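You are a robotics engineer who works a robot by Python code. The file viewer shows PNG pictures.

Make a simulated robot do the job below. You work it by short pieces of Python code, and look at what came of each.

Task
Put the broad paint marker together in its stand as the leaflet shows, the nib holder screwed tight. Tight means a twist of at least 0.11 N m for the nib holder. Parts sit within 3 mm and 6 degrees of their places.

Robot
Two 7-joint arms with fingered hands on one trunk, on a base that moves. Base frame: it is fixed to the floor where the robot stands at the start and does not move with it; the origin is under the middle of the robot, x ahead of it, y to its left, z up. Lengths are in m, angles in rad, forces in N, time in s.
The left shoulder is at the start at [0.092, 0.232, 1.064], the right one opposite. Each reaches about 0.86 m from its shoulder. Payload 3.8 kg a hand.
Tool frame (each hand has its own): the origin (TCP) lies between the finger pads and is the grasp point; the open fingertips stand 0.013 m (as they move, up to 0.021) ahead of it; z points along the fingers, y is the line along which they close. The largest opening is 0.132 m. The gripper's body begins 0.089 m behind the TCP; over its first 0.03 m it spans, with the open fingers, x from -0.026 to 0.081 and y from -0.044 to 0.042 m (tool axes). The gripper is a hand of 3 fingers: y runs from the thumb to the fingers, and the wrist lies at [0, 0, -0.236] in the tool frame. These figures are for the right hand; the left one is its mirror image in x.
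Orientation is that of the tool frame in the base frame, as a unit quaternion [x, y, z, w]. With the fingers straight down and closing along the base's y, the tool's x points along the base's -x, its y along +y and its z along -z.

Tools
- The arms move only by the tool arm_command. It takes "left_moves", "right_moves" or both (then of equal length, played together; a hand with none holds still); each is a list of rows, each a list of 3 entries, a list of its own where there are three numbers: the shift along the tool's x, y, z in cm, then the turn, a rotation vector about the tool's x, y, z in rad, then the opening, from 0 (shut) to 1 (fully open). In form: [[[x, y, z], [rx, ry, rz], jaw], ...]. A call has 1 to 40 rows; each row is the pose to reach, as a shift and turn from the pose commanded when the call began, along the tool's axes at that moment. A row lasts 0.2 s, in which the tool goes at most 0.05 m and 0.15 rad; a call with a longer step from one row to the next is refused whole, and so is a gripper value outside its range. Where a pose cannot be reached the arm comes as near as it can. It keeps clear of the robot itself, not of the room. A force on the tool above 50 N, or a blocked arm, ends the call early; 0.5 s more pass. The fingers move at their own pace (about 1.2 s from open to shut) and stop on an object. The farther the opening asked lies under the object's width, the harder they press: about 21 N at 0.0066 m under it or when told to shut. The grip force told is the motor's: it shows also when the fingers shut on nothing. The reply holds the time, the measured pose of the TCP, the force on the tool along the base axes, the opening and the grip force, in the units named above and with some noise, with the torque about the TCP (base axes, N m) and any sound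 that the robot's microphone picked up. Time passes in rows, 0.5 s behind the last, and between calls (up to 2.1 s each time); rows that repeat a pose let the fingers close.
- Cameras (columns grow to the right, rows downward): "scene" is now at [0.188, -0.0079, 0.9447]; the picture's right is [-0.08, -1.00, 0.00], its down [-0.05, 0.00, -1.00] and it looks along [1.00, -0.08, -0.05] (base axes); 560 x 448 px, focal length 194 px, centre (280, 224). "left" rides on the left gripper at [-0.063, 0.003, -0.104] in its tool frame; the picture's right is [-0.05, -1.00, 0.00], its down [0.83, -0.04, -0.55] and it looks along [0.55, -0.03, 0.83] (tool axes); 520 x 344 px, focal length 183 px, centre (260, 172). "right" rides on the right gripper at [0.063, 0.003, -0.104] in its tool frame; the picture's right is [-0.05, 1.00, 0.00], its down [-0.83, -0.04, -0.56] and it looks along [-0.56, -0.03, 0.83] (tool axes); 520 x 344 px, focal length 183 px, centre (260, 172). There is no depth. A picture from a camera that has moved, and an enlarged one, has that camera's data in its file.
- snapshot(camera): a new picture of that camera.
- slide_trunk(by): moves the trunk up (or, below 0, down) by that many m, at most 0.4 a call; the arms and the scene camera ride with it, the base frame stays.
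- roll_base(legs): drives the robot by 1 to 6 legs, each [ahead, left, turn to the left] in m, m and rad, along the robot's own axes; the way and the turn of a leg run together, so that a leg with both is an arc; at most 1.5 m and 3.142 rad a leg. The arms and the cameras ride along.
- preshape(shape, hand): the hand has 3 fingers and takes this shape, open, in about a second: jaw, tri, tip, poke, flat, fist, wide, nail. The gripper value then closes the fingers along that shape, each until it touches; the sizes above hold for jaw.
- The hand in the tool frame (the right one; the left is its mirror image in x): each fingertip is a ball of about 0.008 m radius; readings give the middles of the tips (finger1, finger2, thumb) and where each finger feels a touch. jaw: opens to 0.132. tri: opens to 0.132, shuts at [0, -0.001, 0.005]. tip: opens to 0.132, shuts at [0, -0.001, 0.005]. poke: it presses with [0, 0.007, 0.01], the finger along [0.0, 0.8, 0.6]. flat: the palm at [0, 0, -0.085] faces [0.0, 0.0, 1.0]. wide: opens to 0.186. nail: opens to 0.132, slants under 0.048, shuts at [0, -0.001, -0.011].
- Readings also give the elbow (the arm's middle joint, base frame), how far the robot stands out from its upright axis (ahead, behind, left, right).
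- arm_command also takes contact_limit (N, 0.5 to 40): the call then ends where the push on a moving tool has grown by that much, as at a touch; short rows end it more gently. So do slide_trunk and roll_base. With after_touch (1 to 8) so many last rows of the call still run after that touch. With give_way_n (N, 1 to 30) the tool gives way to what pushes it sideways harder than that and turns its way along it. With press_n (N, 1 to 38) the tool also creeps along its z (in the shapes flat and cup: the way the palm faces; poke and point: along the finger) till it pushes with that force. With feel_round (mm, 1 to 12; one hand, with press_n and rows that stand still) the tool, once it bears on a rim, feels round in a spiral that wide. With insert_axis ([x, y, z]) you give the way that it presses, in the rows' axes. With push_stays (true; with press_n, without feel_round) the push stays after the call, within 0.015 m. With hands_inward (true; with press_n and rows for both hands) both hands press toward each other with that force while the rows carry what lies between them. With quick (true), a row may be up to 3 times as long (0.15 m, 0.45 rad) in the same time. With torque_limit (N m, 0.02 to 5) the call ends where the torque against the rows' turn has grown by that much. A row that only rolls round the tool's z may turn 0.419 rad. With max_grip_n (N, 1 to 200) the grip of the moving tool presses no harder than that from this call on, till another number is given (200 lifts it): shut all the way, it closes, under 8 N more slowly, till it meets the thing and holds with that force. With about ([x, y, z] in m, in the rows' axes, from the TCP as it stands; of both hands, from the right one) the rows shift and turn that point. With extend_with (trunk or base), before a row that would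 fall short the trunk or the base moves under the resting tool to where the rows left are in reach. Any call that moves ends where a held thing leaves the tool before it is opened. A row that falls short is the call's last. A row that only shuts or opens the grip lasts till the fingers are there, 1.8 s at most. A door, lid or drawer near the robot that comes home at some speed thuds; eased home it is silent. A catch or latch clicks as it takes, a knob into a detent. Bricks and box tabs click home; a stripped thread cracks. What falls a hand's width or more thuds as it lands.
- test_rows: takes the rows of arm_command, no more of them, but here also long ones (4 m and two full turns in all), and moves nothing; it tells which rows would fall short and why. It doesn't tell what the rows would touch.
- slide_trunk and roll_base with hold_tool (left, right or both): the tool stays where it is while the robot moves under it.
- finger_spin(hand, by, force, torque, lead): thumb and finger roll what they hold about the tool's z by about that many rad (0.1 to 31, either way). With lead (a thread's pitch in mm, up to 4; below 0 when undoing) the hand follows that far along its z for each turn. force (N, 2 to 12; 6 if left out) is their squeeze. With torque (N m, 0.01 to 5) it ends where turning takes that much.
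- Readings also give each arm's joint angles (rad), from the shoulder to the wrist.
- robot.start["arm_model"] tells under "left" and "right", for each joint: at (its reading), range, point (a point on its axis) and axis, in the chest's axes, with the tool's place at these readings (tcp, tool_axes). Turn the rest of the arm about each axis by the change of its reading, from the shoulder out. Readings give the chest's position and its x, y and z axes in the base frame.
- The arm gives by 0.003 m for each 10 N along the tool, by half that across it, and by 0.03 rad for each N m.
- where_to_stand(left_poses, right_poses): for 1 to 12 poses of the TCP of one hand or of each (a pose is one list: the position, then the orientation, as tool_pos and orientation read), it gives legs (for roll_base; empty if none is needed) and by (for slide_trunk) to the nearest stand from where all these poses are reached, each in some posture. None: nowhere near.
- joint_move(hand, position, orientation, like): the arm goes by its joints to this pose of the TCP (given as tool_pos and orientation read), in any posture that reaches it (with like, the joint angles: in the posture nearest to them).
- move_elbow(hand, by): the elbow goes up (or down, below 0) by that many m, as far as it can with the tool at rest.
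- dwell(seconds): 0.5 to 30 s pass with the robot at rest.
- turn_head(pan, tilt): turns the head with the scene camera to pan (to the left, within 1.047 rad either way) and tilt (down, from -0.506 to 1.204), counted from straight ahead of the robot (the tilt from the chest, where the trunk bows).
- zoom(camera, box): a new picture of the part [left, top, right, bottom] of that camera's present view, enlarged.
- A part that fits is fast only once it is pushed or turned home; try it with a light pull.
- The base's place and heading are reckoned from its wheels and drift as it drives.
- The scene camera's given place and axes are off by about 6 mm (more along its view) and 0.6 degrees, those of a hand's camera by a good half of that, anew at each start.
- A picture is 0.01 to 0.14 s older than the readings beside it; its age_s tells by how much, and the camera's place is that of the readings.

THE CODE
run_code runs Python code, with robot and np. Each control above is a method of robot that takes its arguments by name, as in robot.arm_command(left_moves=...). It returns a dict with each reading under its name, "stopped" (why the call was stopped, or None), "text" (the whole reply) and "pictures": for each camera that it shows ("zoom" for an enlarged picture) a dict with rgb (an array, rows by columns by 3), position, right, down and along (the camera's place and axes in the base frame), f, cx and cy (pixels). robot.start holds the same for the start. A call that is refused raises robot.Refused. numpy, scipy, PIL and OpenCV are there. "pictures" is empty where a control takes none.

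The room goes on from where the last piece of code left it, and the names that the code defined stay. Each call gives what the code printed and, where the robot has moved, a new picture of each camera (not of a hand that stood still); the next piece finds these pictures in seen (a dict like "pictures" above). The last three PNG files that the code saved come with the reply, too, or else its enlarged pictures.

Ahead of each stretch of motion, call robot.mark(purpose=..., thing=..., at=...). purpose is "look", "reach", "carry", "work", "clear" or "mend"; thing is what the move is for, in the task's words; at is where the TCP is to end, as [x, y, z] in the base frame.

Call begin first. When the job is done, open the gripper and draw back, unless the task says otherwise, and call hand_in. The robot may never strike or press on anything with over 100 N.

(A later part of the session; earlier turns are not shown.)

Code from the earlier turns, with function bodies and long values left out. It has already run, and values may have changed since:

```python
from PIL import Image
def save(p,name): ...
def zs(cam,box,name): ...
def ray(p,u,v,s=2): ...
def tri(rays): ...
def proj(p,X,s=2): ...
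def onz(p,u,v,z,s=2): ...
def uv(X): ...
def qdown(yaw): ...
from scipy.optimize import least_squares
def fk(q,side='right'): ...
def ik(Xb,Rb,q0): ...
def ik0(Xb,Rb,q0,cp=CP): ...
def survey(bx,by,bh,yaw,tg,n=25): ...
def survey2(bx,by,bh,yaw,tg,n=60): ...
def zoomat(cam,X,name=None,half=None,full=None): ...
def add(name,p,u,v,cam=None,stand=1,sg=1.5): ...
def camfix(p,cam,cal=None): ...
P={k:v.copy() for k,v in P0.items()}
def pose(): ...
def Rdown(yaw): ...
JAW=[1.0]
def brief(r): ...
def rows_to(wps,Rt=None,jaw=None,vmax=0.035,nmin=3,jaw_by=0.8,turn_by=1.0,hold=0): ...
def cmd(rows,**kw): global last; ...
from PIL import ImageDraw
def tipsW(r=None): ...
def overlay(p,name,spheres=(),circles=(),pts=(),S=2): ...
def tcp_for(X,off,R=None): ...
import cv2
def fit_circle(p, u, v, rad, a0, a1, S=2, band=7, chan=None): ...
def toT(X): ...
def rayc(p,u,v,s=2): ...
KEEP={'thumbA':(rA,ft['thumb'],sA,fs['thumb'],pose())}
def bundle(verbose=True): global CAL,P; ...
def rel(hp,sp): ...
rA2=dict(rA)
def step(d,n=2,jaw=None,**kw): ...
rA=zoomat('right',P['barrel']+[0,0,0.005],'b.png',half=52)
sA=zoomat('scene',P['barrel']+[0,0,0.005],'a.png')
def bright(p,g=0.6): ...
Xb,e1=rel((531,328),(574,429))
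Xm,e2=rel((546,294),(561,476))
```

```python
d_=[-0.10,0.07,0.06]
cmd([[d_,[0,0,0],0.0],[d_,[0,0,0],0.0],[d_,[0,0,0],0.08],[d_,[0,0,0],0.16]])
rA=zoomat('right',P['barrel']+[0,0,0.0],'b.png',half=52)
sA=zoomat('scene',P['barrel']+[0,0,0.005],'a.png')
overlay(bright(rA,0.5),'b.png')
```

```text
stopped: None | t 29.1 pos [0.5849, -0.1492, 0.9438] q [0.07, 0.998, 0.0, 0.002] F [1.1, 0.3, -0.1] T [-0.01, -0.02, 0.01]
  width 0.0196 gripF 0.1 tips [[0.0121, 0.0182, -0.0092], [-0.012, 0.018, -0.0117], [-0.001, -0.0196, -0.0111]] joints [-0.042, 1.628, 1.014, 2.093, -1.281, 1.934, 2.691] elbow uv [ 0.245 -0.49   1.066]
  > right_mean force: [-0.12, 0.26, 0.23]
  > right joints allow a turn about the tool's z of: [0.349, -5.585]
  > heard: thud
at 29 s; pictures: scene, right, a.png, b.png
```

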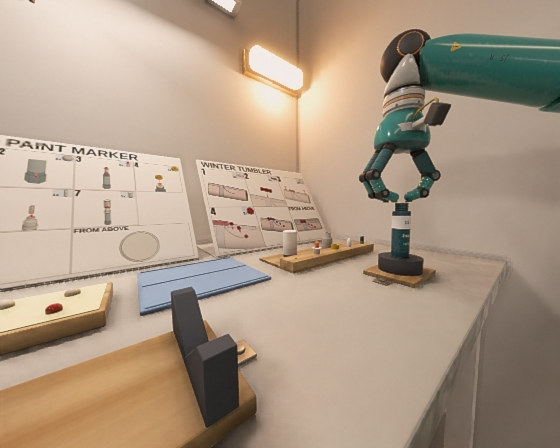

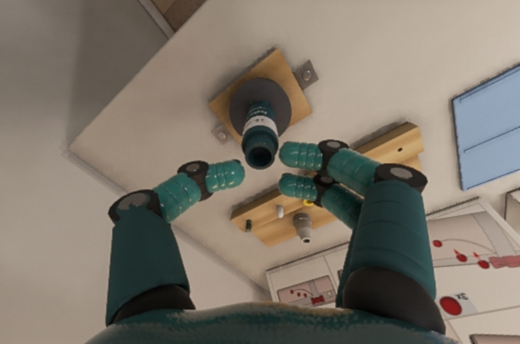

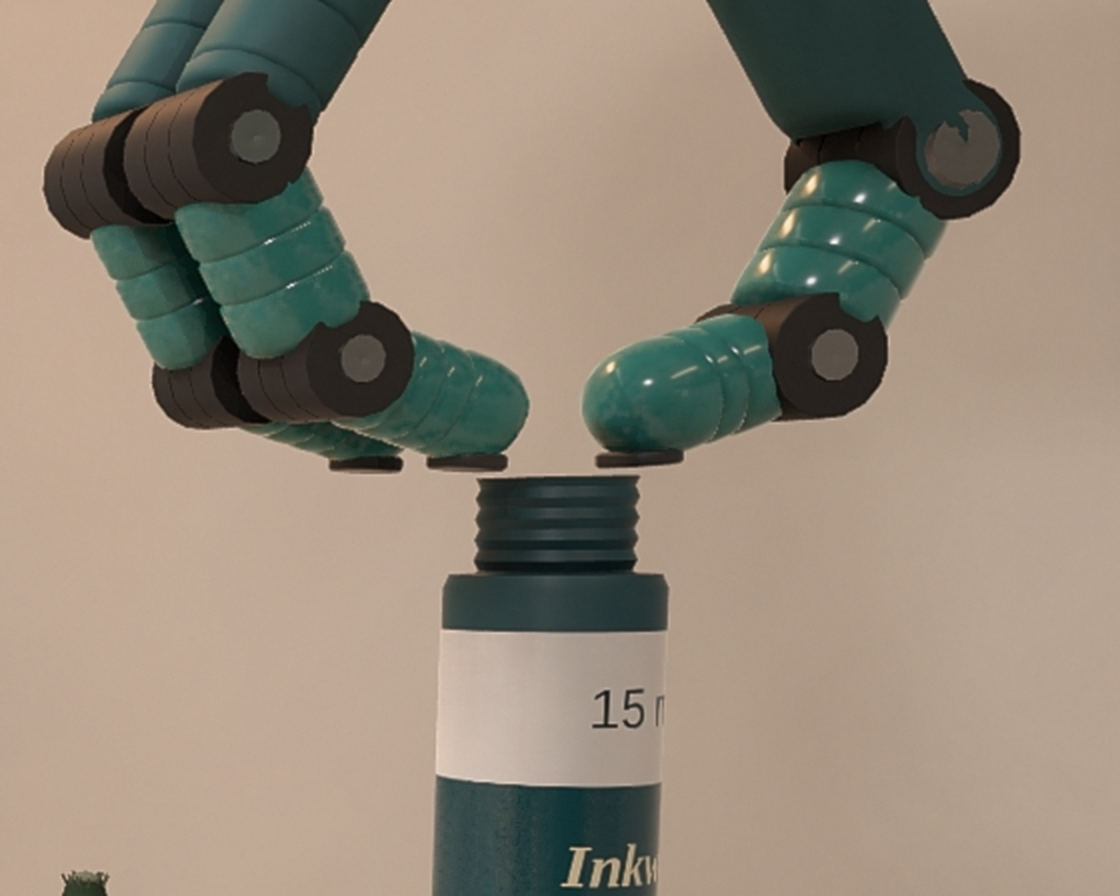

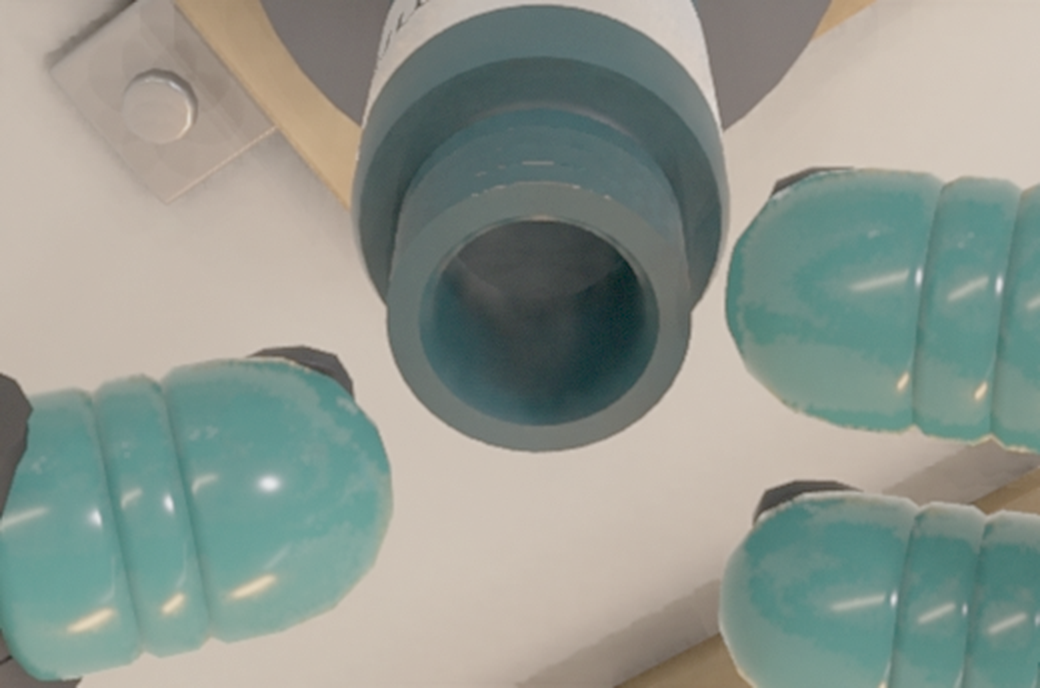

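```python
add('barrel',rA,539,316,sg=2);add('barrel',sA,557.5,477,sg=1.5)
YV=np.radians(16)
G=tcp_for(P['valve'],[0,0.0025,0],Rdown(YV));G[2]=0.8535
robot.mark(purpose='reach',thing='valve of the paint marker',at=[float(x) for x in G])
p0=pose()[0]
rows=rows_to([p0+[0.006,0.008,0.012],[0.645,-0.075,0.945],G+[-0.003,-0.003,0.04],G],Rdown(YV),jaw=0.02/0.132,vmax=0.032,turn_by=0.75)
print(len(rows),robot.test_rows(right_moves=rows)['text'])
cmd(rows)
print(toT(P['valve']))
rA=zoomat('right',P['valve']+[0,0,-0.005],'b.png',half=52)
sA=zoomat('scene',P['valve']+[0,0,0.0],'a.png')
```

```text
11 every row is in reach
right fingertips at the last pose, as now bent (base frame): [[0.671, -0.027, 0.864], [0.694, -0.021, 0.865], [0.693, -0.06, 0.866]]
stopped: None | t 31.5 pos [0.6874, -0.0399, 0.8537] q [-0.143, 0.99, 0.002, -0.001] F [0.7, -0.5, -0.5] T [-0.02, 0.01, 0.03]
  width 0.0197 gripF 0.1 tips [[0.0121, 0.0182, -0.0092], [-0.012, 0.018, -0.0117], [-0.001, -0.0196, -0.0111]] joints [-0.435, 2.232, 0.794, 1.78, -1.157, 1.225, 2.204] elbow uv [ 0.364 -0.416  1.176]
  > right joints allow a turn about the tool's z of: [1.047, -5.236]
[ 0.002   0.0019 -0.0121]
at 32 s; pictures: scene, right, b.png, a.png
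```

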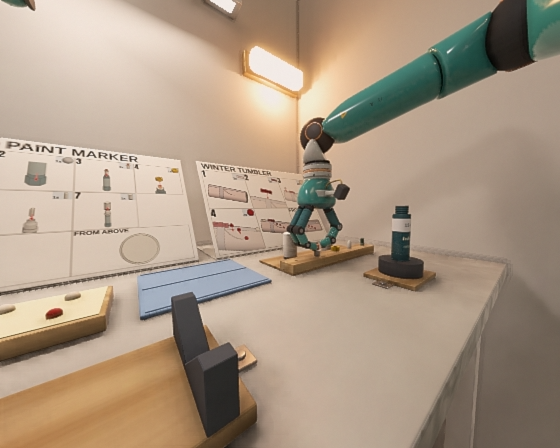

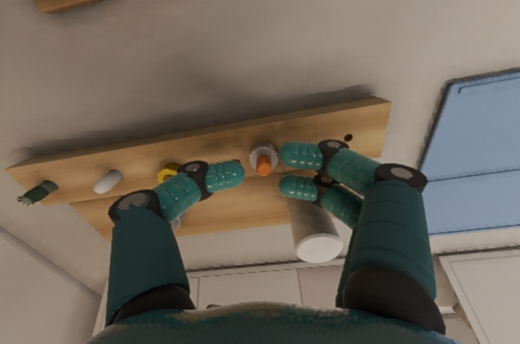

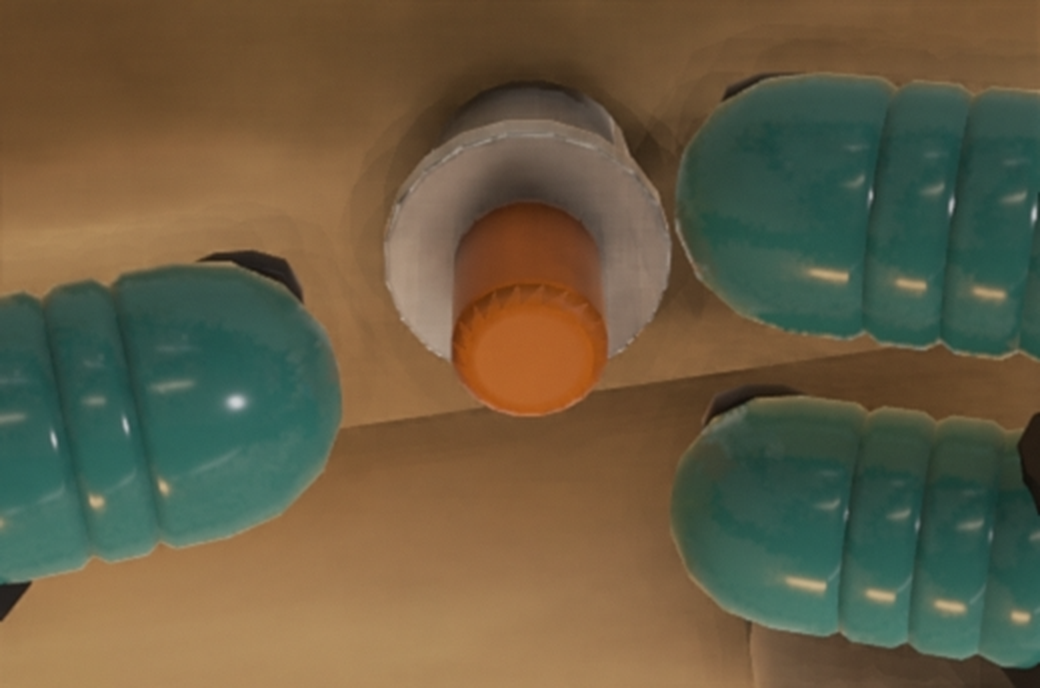

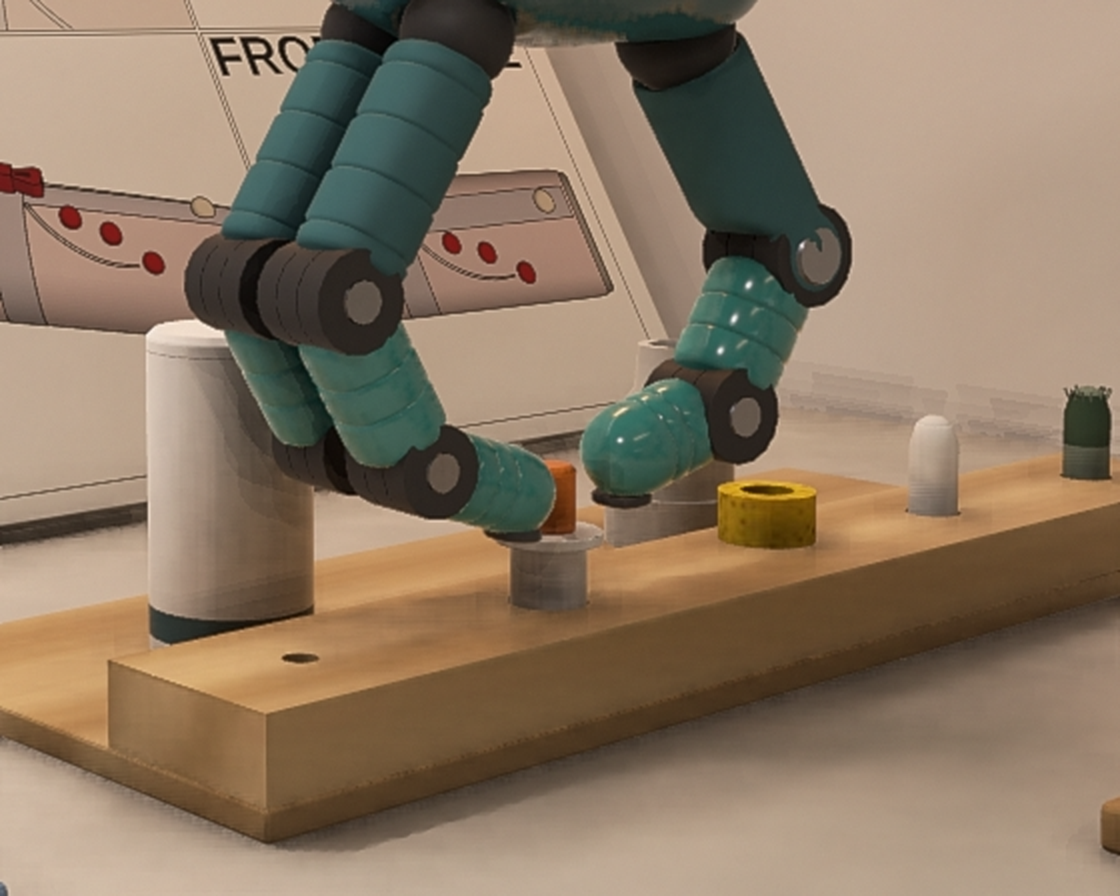

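```python
def camT(p):
    q=camfix(p,'right');p0,R0=pose()
    return R0.inv().apply(q['position']-p0),R0.inv().as_matrix()@np.c_[q['right'],q['down'],q['along']]
print(camT(rA))
for key in ('touchball',):
    rr,ss_,(pp,RR),tp=KEEP[key];q=camfix(rr,'right');print(RR.inv().apply(q['position']-pp),RR.inv().as_matrix()@np.c_[q['right'],q['down'],q['along']])
CT=list(camT(rA))
def hT(p,u,v,z=None,x=None):
    d=CT[1]@np.array([(u/2-p['cx'])/p['f'],(v/2-p['cy'])/p['f'],1]);o=CT[0]
    return o+d*((z-o[2])/d[2] if z is not None else (x-o[0])/d[0])
for nm,u,v in [('thumb',205,403),('f1',808,204),('f2',790,514)]: print(nm,hT(rA,u,v,z=-0.0115))
print('stem top',hT(rA,530,356,z=0.8537-0.8663),'flange',hT(rA,527.5,256,z=0.8537-0.8543))
```

```text
(array([ 0.0645,  0.0019, -0.107 ]), array([[-0.0477, -0.8304, -0.5551],
       [ 0.9988, -0.0359, -0.0321],
       [ 0.0067, -0.556 ,  0.8312]]))
[ 0.0649  0.0015 -0.1082] [[-0.0473 -0.8308 -0.5546]
 [ 0.9989 -0.0364 -0.0307]
 [ 0.0053 -0.5554  0.8316]]
thumb [-0.0003 -0.0199 -0.0115]
f1 [ 0.0123  0.0176 -0.0115]
f2 [-0.0109  0.0176 -0.0115]
stem top [ 0.0031  0.0009 -0.0126] flange [ 0.0033  0.0008 -0.0006]
at 32 s; pictures: none, as the robot has not moved
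```

```python
CT[0]=CT[0]+[-0.0003,0.0003,0]
step([2.9,-1.8,2.0],n=2)
rA=zoomat('right',P['valve']+[0,0,-0.005],'b.png',half=52)
sA=zoomat('scene',P['valve']+[0,0,0.0],'a.png')
```

```text
stopped: None | t 32.3 pos [0.6864, -0.0439, 0.8517] q [-0.143, 0.99, 0.003, -0.001] F [-0.7, 0.7, 0.1] T [0.02, 0.0, -0.01]
  width 0.0197 gripF 0.0 tips [[0.0121, 0.0182, -0.0092], [-0.012, 0.018, -0.0117], [-0.001, -0.0196, -0.0111]] joints [-0.429, 2.217, 0.787, 1.794, -1.168, 1.223, 2.206] elbow uv [ 0.36  -0.421  1.177]
  > right joints allow a turn about the tool's z of: [1.047, -5.236]
at 32 s; pictures: scene, right, b.png, a.png
```

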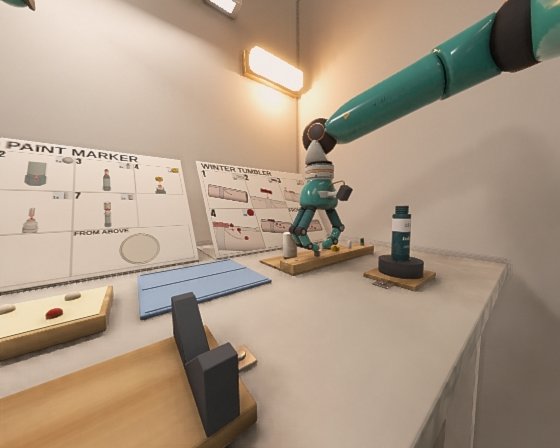

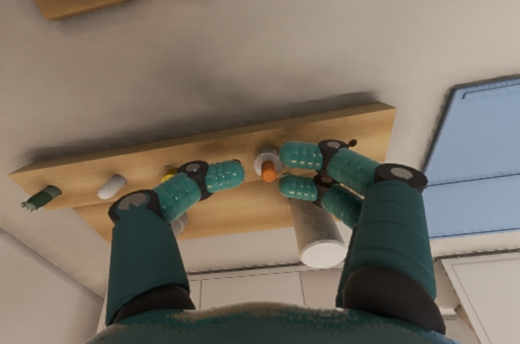

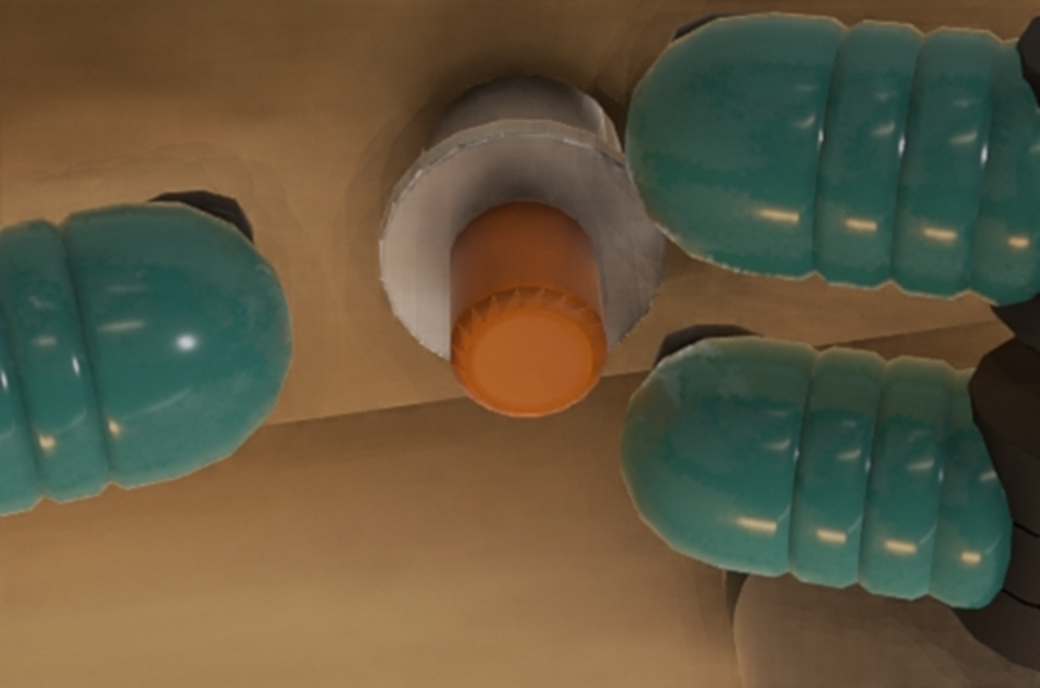

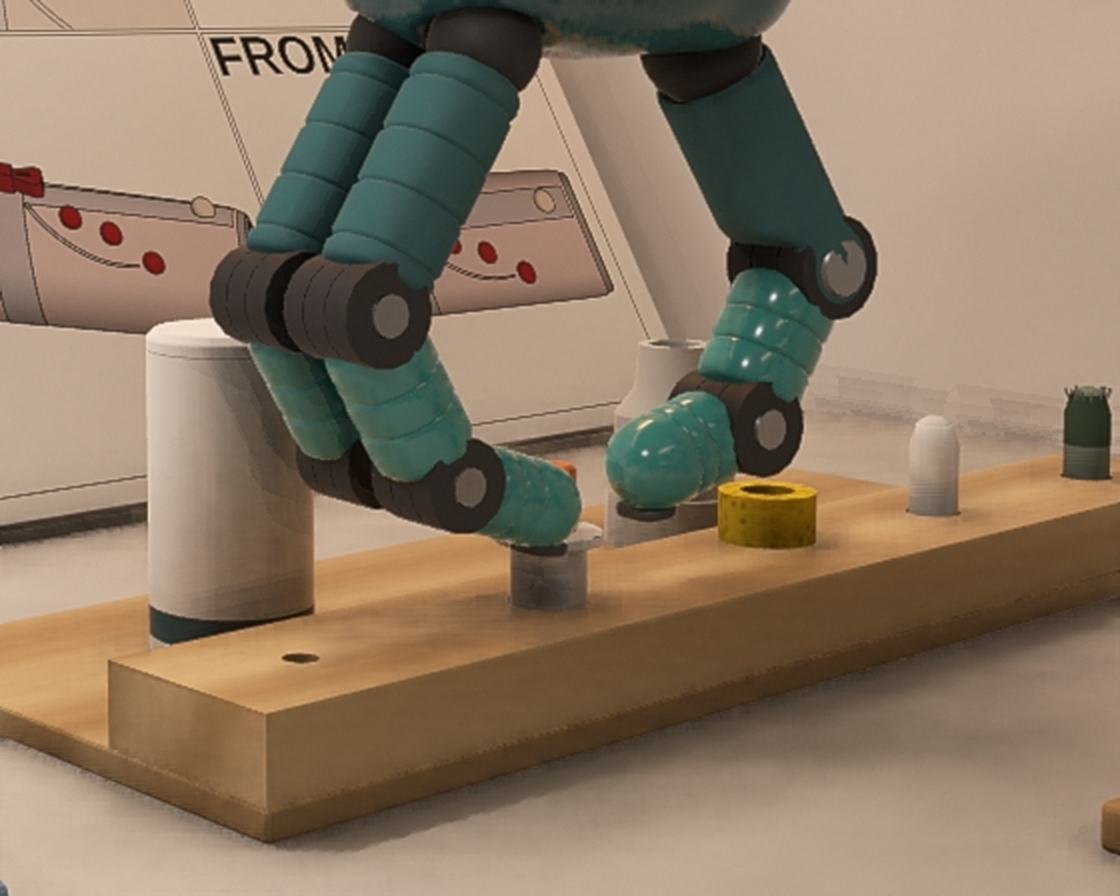

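```python
print('stem top',hT(rA,528,358,z=0.8515-0.8663),'flange',hT(rA,523,254,z=0.8515-0.8543))
```

```text
stem top [-0.0005  0.004  -0.0148] flange [-0.0004  0.004  -0.0028]
at 32 s; pictures: none, as the robot has not moved
```

```python
d_=[-0.03,0.06,0.0]
cmd([[d_,[0,0,0],JAW[0]],[d_,[0,0,0],0.0]],max_grip_n=5)
rA=zoomat('right',P['valve']+[0,0,-0.005],'b.png',half=52)
sA=zoomat('scene',P['valve']+[0,0,0.0],'a.png')
```

```text
stopped: None | t 34.2 pos [0.6858, -0.0432, 0.8519] q [-0.143, 0.99, 0.003, -0.001] F [-0.4, -0.4, -0.2] T [0.02, 0.01, -0.03]
  width 0.0001 gripF 3.7 tips [[0.0117, 0.005, -0.0108], [-0.0118, 0.0063, -0.0113], [-0.0001, -0.0093, -0.0132]] joints [-0.431, 2.22, 0.789, 1.792, -1.166, 1.223, 2.208] elbow uv [ 0.364 -0.423  1.18 ]
  > right_touch: [[0.0055, 0.0039, -0.0114], [-0.0046, 0.0048, -0.0101], [-0.0007, -0.0007, -0.0136]]
  > right joints allow a turn about the tool's z of: [1.047, -5.236]
at 34 s; pictures: scene, right, b.png, a.png
```

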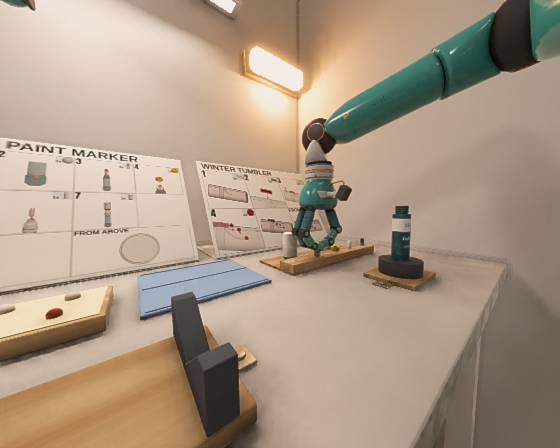

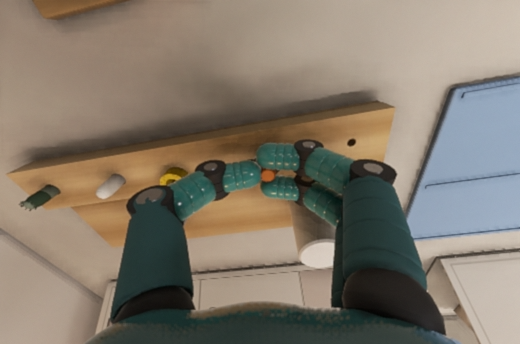

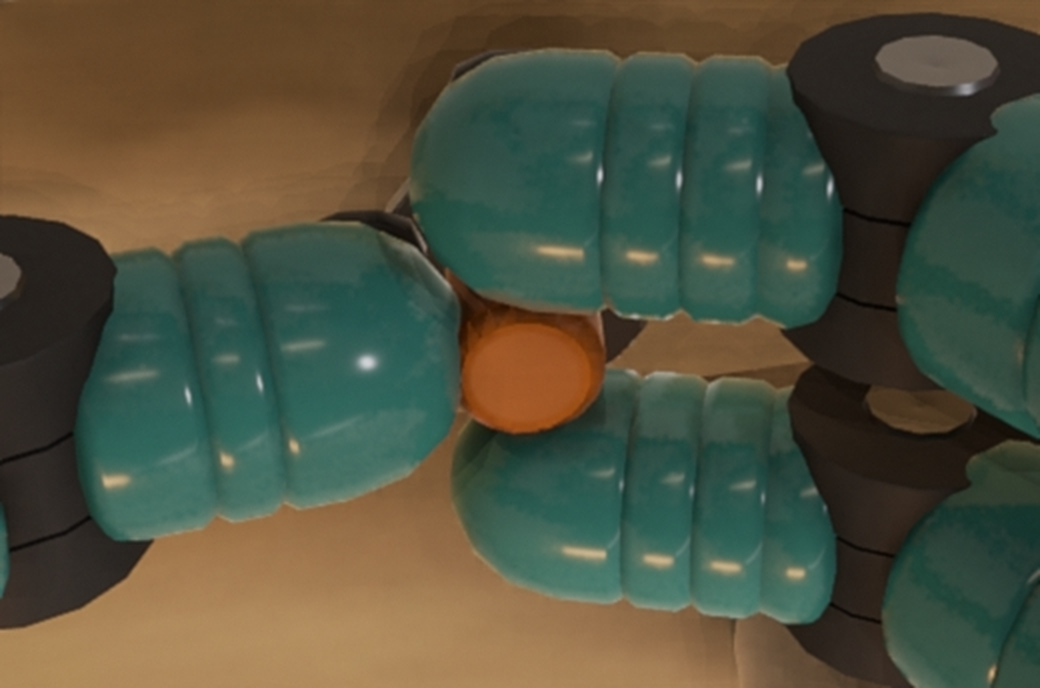

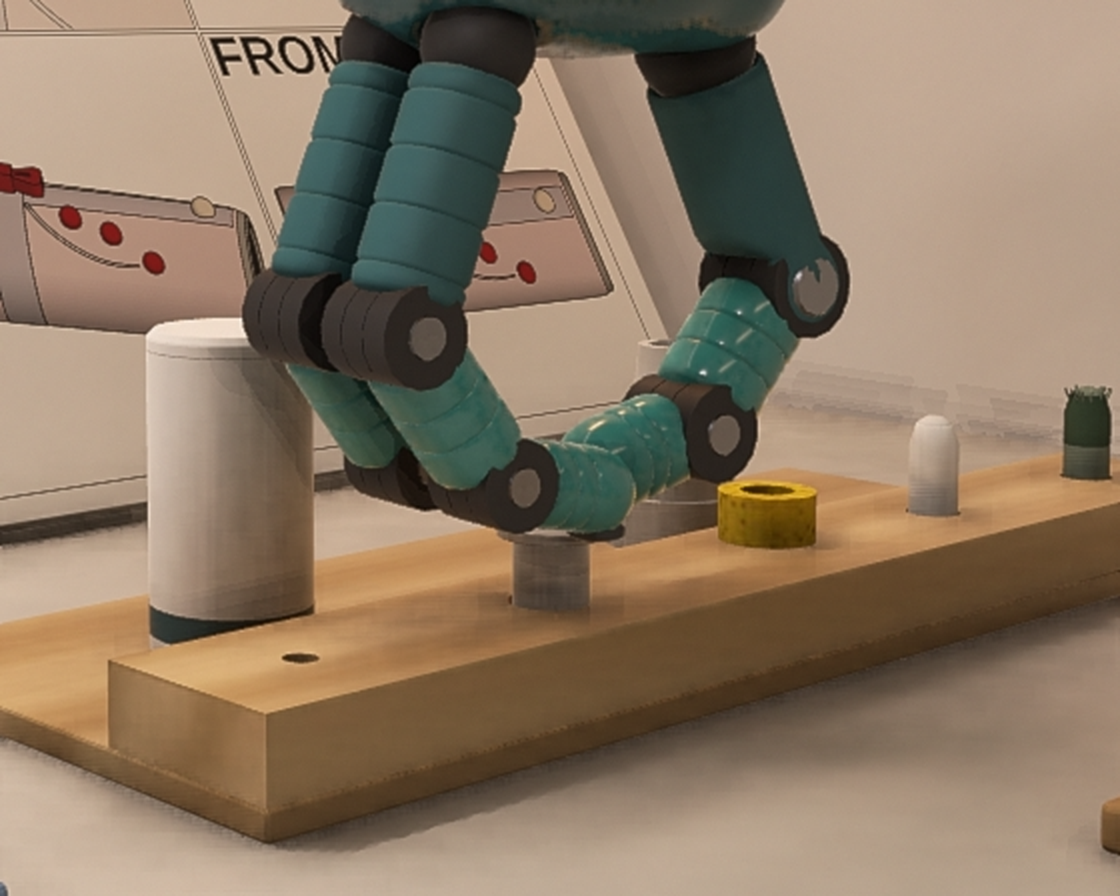

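```python
robot.mark(purpose='carry',thing='valve of the paint marker',at=[0.581,-0.153,0.945])
cmd([[[0,0,-z],[0,0,0],0.0] for z in (0.3,0.8,1.4,2.0,2.4)])
rA=zoomat('right',pose()[0]+[0,0,-0.005],'b.png',half=52)
sA=zoomat('scene',P['valve']+[0,0,0.0],'a.png')
```

```text
stopped: None | t 35.6 pos [0.6865, -0.0422, 0.8756] q [-0.143, 0.99, 0.003, -0.001] F [0.5, 0.1, 0.2] T [0.0, 0.0, 0.0]
  width 0.0001 gripF 3.6 tips [[0.0122, 0.0043, -0.0107], [-0.0118, 0.0063, -0.0113], [-0.0001, -0.0093, -0.0132]] joints [-0.374, 2.204, 0.799, 1.784, -1.147, 1.293, 2.203] elbow uv [ 0.356 -0.423  1.181]
  > right_touch: [[0.0047, 0.0041, -0.0109], [-0.0051, 0.004, -0.011], [-0.0006, -0.0008, -0.0125]]
  > right joints allow a turn about the tool's z of: [1.047, -5.236]
at 36 s; pictures: scene, right, b.png, a.png
```

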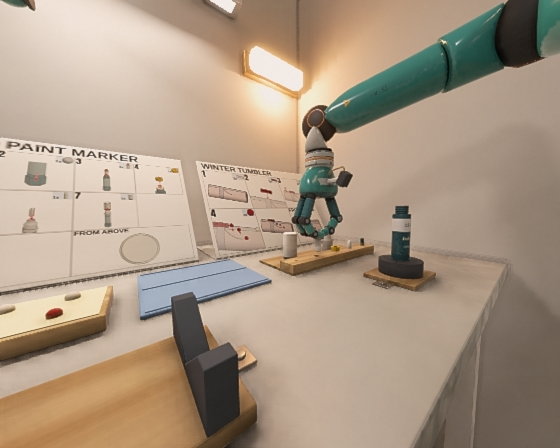

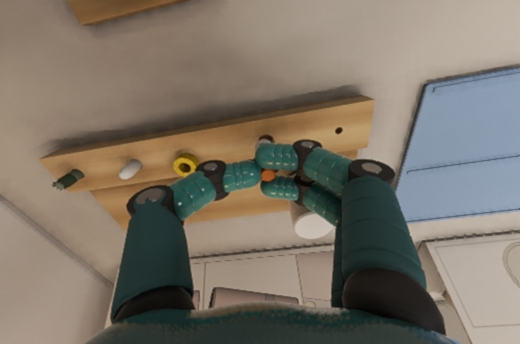

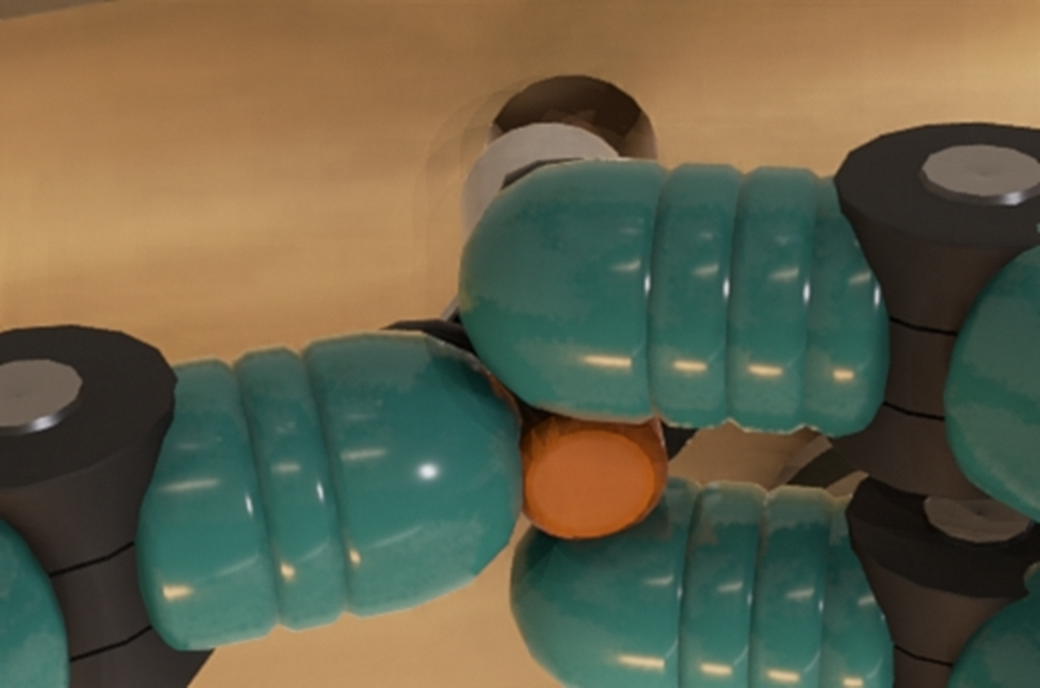

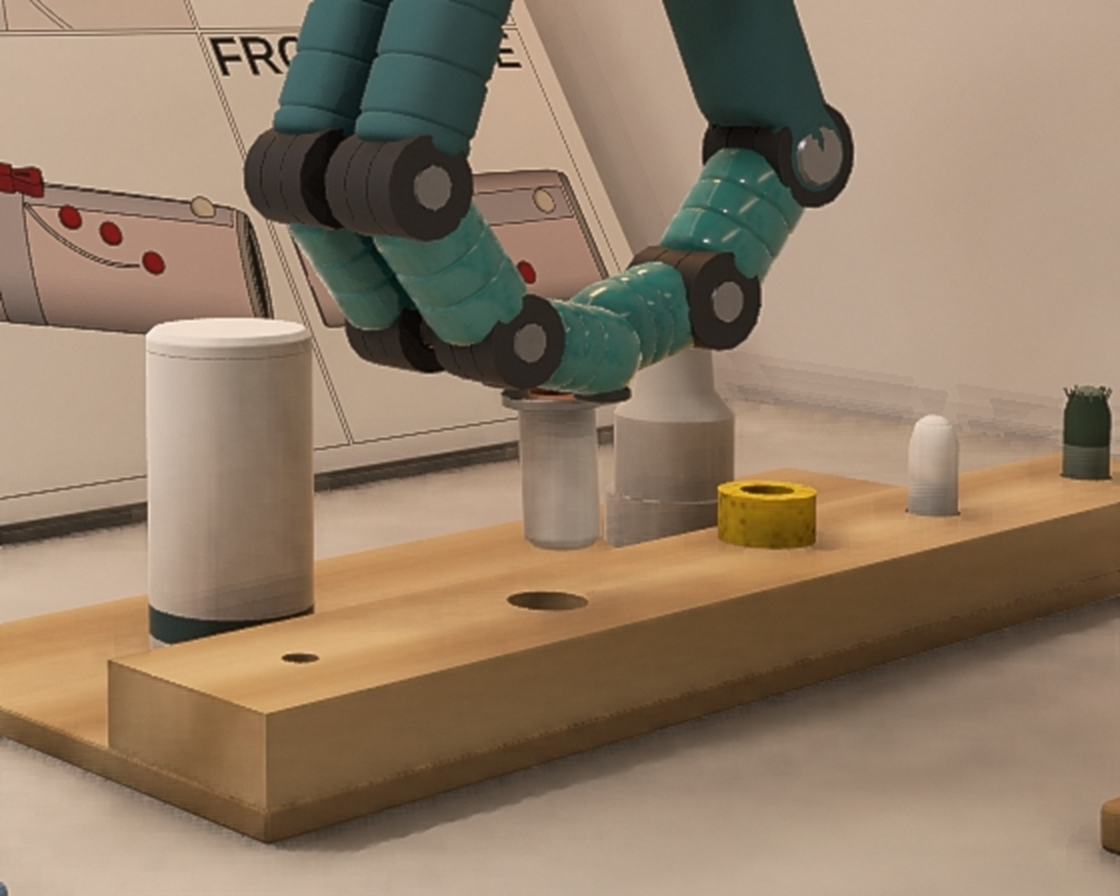

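```python
Xv,e_=tri([rayc(rA,554,203),rayc(sA,562,541)]);print('bottom',toT(Xv),e_,hT(rA,554,203,z=0.0245),'top',hT(rA,592,481,z=-0.0148))
G=tcp_for(P['barrel']+[0,0,0.005],[0.0005,0.0025,0.0245],Rdown(YV));print(G)
p0=pose()[0]
rows=rows_to([p0+[-0.004,-0.004,0.04],[0.635,-0.095,0.978],G+[0.008,0.008,0.009],G],Rdown(YV),vmax=0.03)
print(len(rows),robot.test_rows(right_moves=rows)['text'])
cmd(rows)
rA=zoomat('right',P['barrel']+[0,0,0.012],'b.png',half=52)
sA=zoomat('scene',P['barrel']+[0,0,0.012],'a.png')
overlay(bright(rA,0.6),'b.png')
```

```text
bottom [0.0007 0.001  0.0237] [0.0003, 0.0003] [-0.0003  0.0018  0.0245] top [ 0.      0.0036 -0.0148]
[ 0.5824 -0.1529  0.9755]
11 every row is in reach
right fingertips at the last pose, as now bent (base frame): [[0.568, -0.153, 0.987], [0.59, -0.144, 0.987], [0.583, -0.162, 0.989]]
stopped: None | t 38.1 pos [0.58, -0.1525, 0.9739] q [-0.139, 0.99, 0.0, 0.002] F [-0.6, -0.8, 0.0] T [0.0, -0.03, 0.0]
  width 0.0001 gripF 3.9 tips [[0.0121, 0.0028, -0.0102], [-0.011, 0.0048, -0.0109], [0.0, -0.0091, -0.0122]] joints [-0.075, 1.66, 1.127, 2.056, -1.218, 1.995, 2.281] elbow uv [ 0.247 -0.485  1.082]
  > right_touch: [[0.005, 0.0034, -0.0119], [-0.0046, 0.0045, -0.0111], [0.0004, -0.0014, -0.0117]]
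  > right joints allow a turn about the tool's z of: [0.698, -5.236]
at 38 s; pictures: scene, right, a.png, b.png
```

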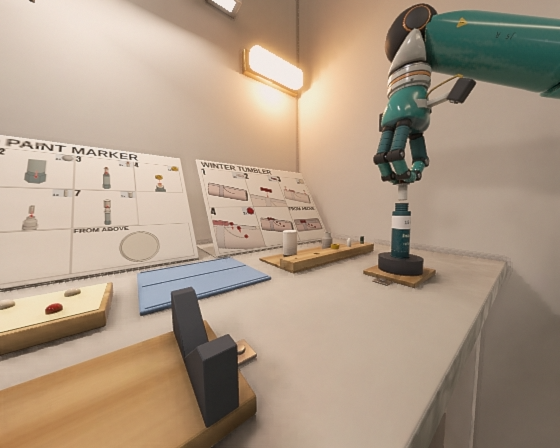

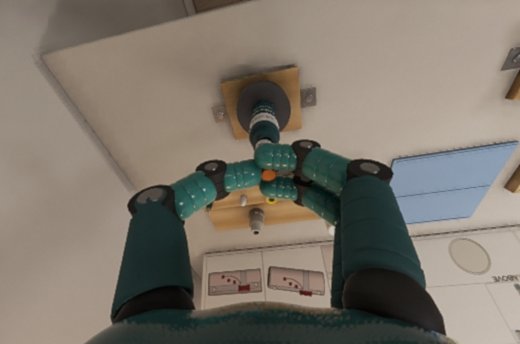

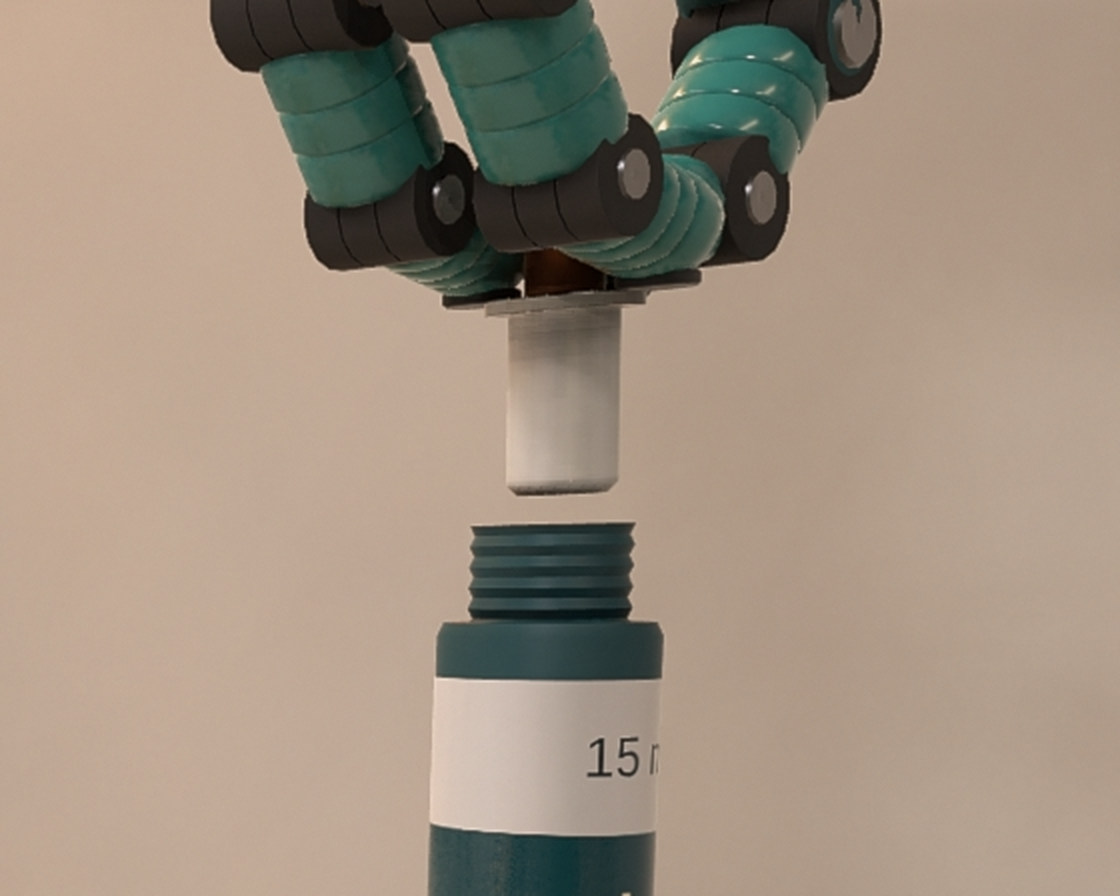

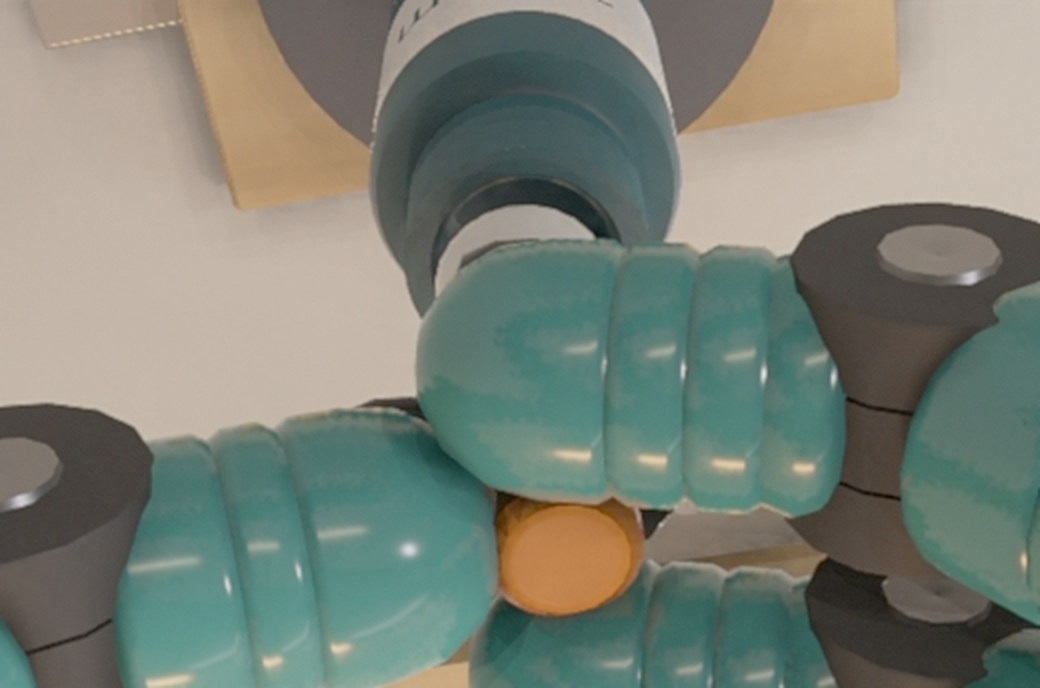

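```python
from scipy.ndimage import map_coordinates as mc
def pT(p,X):
    q=(np.atleast_2d(X)-CT[0])@CT[1]
    return (q[:,:2]/q[:,2:]*p['f']+[p['cx'],p['cy']])*2
DOTS=[]
def fitT(p,u,v,z,r,arcs,band=6,free=False):
    # horizontal circle in the tool frame; angle 0 = tool +x (up in the picture), 90 = tool +y (right)
    im=cv2.GaussianBlur(cv2.resize(bright(p)['rgb'],None,fx=2,fy=2,interpolation=cv2.INTER_CUBIC).astype(np.float32),(0,0),1.5)
    c=hT(p,u,v,z=z)[:2]
    A=np.radians(np.concatenate([np.arange(a0,a1,3) for a0,a1 in arcs]))
    for it in range(4):
        E=[]
        for a_ in A:
            e=np.array([np.cos(a_),np.sin(a_),0]);X=np.r_[c,z]+r*e
            p1,p2=pT(p,[X,X+0.001*e]);n=(p2-p1)/np.linalg.norm(p2-p1);t=np.arange(-band,band,0.25)
            pr=np.stack([mc(im[...,k],[p1[1]+t*n[1]-.5,p1[0]+t*n[0]-.5],order=1) for k in range(3)],1)
            k=np.linalg.norm(np.gradient(pr,axis=0),axis=1).argmax();E.append(p1+t[k]*n)
        W=np.array([hT(p,*e,z=z)[:2] for e in E])
        s=least_squares(lambda x:(np.linalg.norm(W-x[:2],axis=1)-(x[2] if free else r))*1000,np.r_[c,r],loss='soft_l1',f_scale=0.05);c=s.x[:2]
        if free: r=s.x[2]
    DOTS.extend(E)
    print('  fit',np.r_[c,z]*1000,'r',round(r*1000,2),'rms',np.sqrt(np.mean(s.fun**2)).round(3))
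    return np.r_[c,z]
def showdots(p,name):
    im=Image.fromarray(bright(p)['rgb']).resize((p['rgb'].shape[1]*2,p['rgb'].shape[0]*2),Image.LANCZOS);D=ImageDraw.Draw(im)
    for u,v in DOTS: D.ellipse([u-1,v-1,u+1,v+1],fill=(255,0,0))
    im.save(name);DOTS.clear()
def sdiff(sp_a,sp_b,near):
    # offset b-a (mm) across the scene's line of sight and upward; and that direction in tool axes
    q=camfix(sA,'scene');los=np.array(near)-q['position'];los[2]=0;L=np.linalg.norm(los);los/=L;side=np.array([los[1],-los[0],0])
    out=[]
    for u,v in (sp_a,sp_b):
        o,d=ray(q,u,v);out.append(o+d*L/(d@los))
    D=out[1]-out[0];s_=pose()[1].inv().apply(side)
    print('  scene: side %.2f up %.2f  side dir in tool'%(D@side*1000,D[2]*1000),s_.round(3));return D@side*1000,D[2]*1000,s_
sdiff((562,483),(553,524),P['barrel']);sdiff((562,483),(565,320),P['barrel'])
cv_=fitT(rA,524,283,0.0221,0.007,[(-80,45)])
cb=fitT(rA,529,265,0.028,0.008,[(-70,70)],free=True)
cb2=fitT(rA,529,265,0.028,0.01025,[(-115,-85)])
cb3=fitT(rA,526,180,0.028+0.0158,0.01415,[(-110,-70),(70,105)],free=True)
print((cb-cv_)*1000,(cb3-cv_)*1000,'top',hT(rA,566,560,z=-0.0148))
showdots(rA,'b.png')
```

```text
scene: side -0.92 up -5.87  side dir in tool [ 0.878 -0.479 -0.003]
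  scene: side -0.38 up 23.28  side dir in tool [ 0.878 -0.479 -0.003]
  fit [ 0.4324  1.8237 22.1   ] r 7.0 rms 0.033
  fit [-1.1707  2.0952 28.    ] r 8.12 rms 0.143
  fit [ 0.1242  2.2092 28.    ] r 10.25 rms 0.174
  fit [-0.0502  2.0911 43.8   ] r 13.71 rms 0.128
[-1.6031  0.2714  5.9   ] [-0.4826  0.2673 21.7   ] top [ 0.0001  0.0038 -0.0148]
at 38 s; pictures: b.png
```

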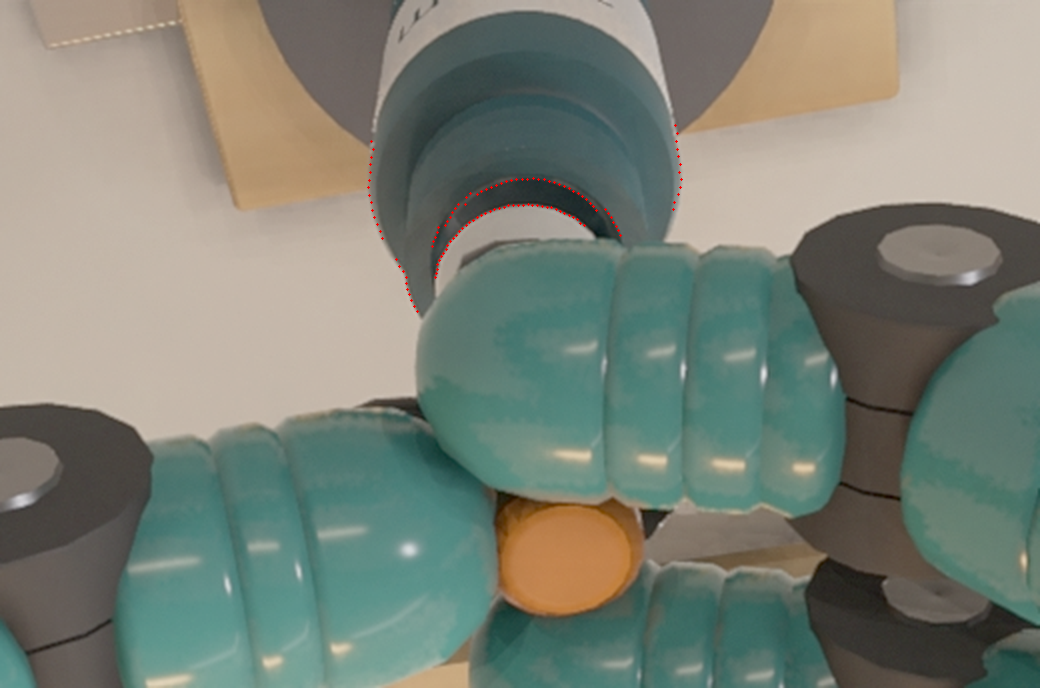

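```python
cmd([[[-0.045,0.015,0.17],[-0.025,0.005,0],0.0],[[-0.09,0.03,0.34],[-0.05,0.01,0],0.0]],about=[0.0004,0.0018,0.0235])
rA=zoomat('right',P['barrel']+[0,0,0.012],'b.png',half=52)
sA=zoomat('scene',P['barrel']+[0,0,0.012],'a.png')
overlay(bright(rA,0.6),'b.png')
```

```text
stopped: None | t 39.0 pos [0.5811, -0.1549, 0.9712] q [-0.138, 0.99, 0.022, -0.009] F [1.2, -0.5, -0.1] T [-0.02, -0.02, 0.03]
  width 0.0001 gripF 3.4 tips [[0.0121, 0.0028, -0.0102], [-0.011, 0.0048, -0.0109], [0.0, -0.0091, -0.0122]] joints [-0.152, 1.649, 1.157, 2.033, -1.204, 1.951, 2.243] elbow uv [ 0.241 -0.489  1.084]
  > right_touch: [[0.0057, 0.004, -0.0113], [-0.0054, 0.0051, -0.0109], [0.0004, -0.0009, -0.0117]]
  > right joints allow a turn about the tool's z of: [0.698, -5.236]
at 39 s; pictures: scene, right, a.png, b.png
```

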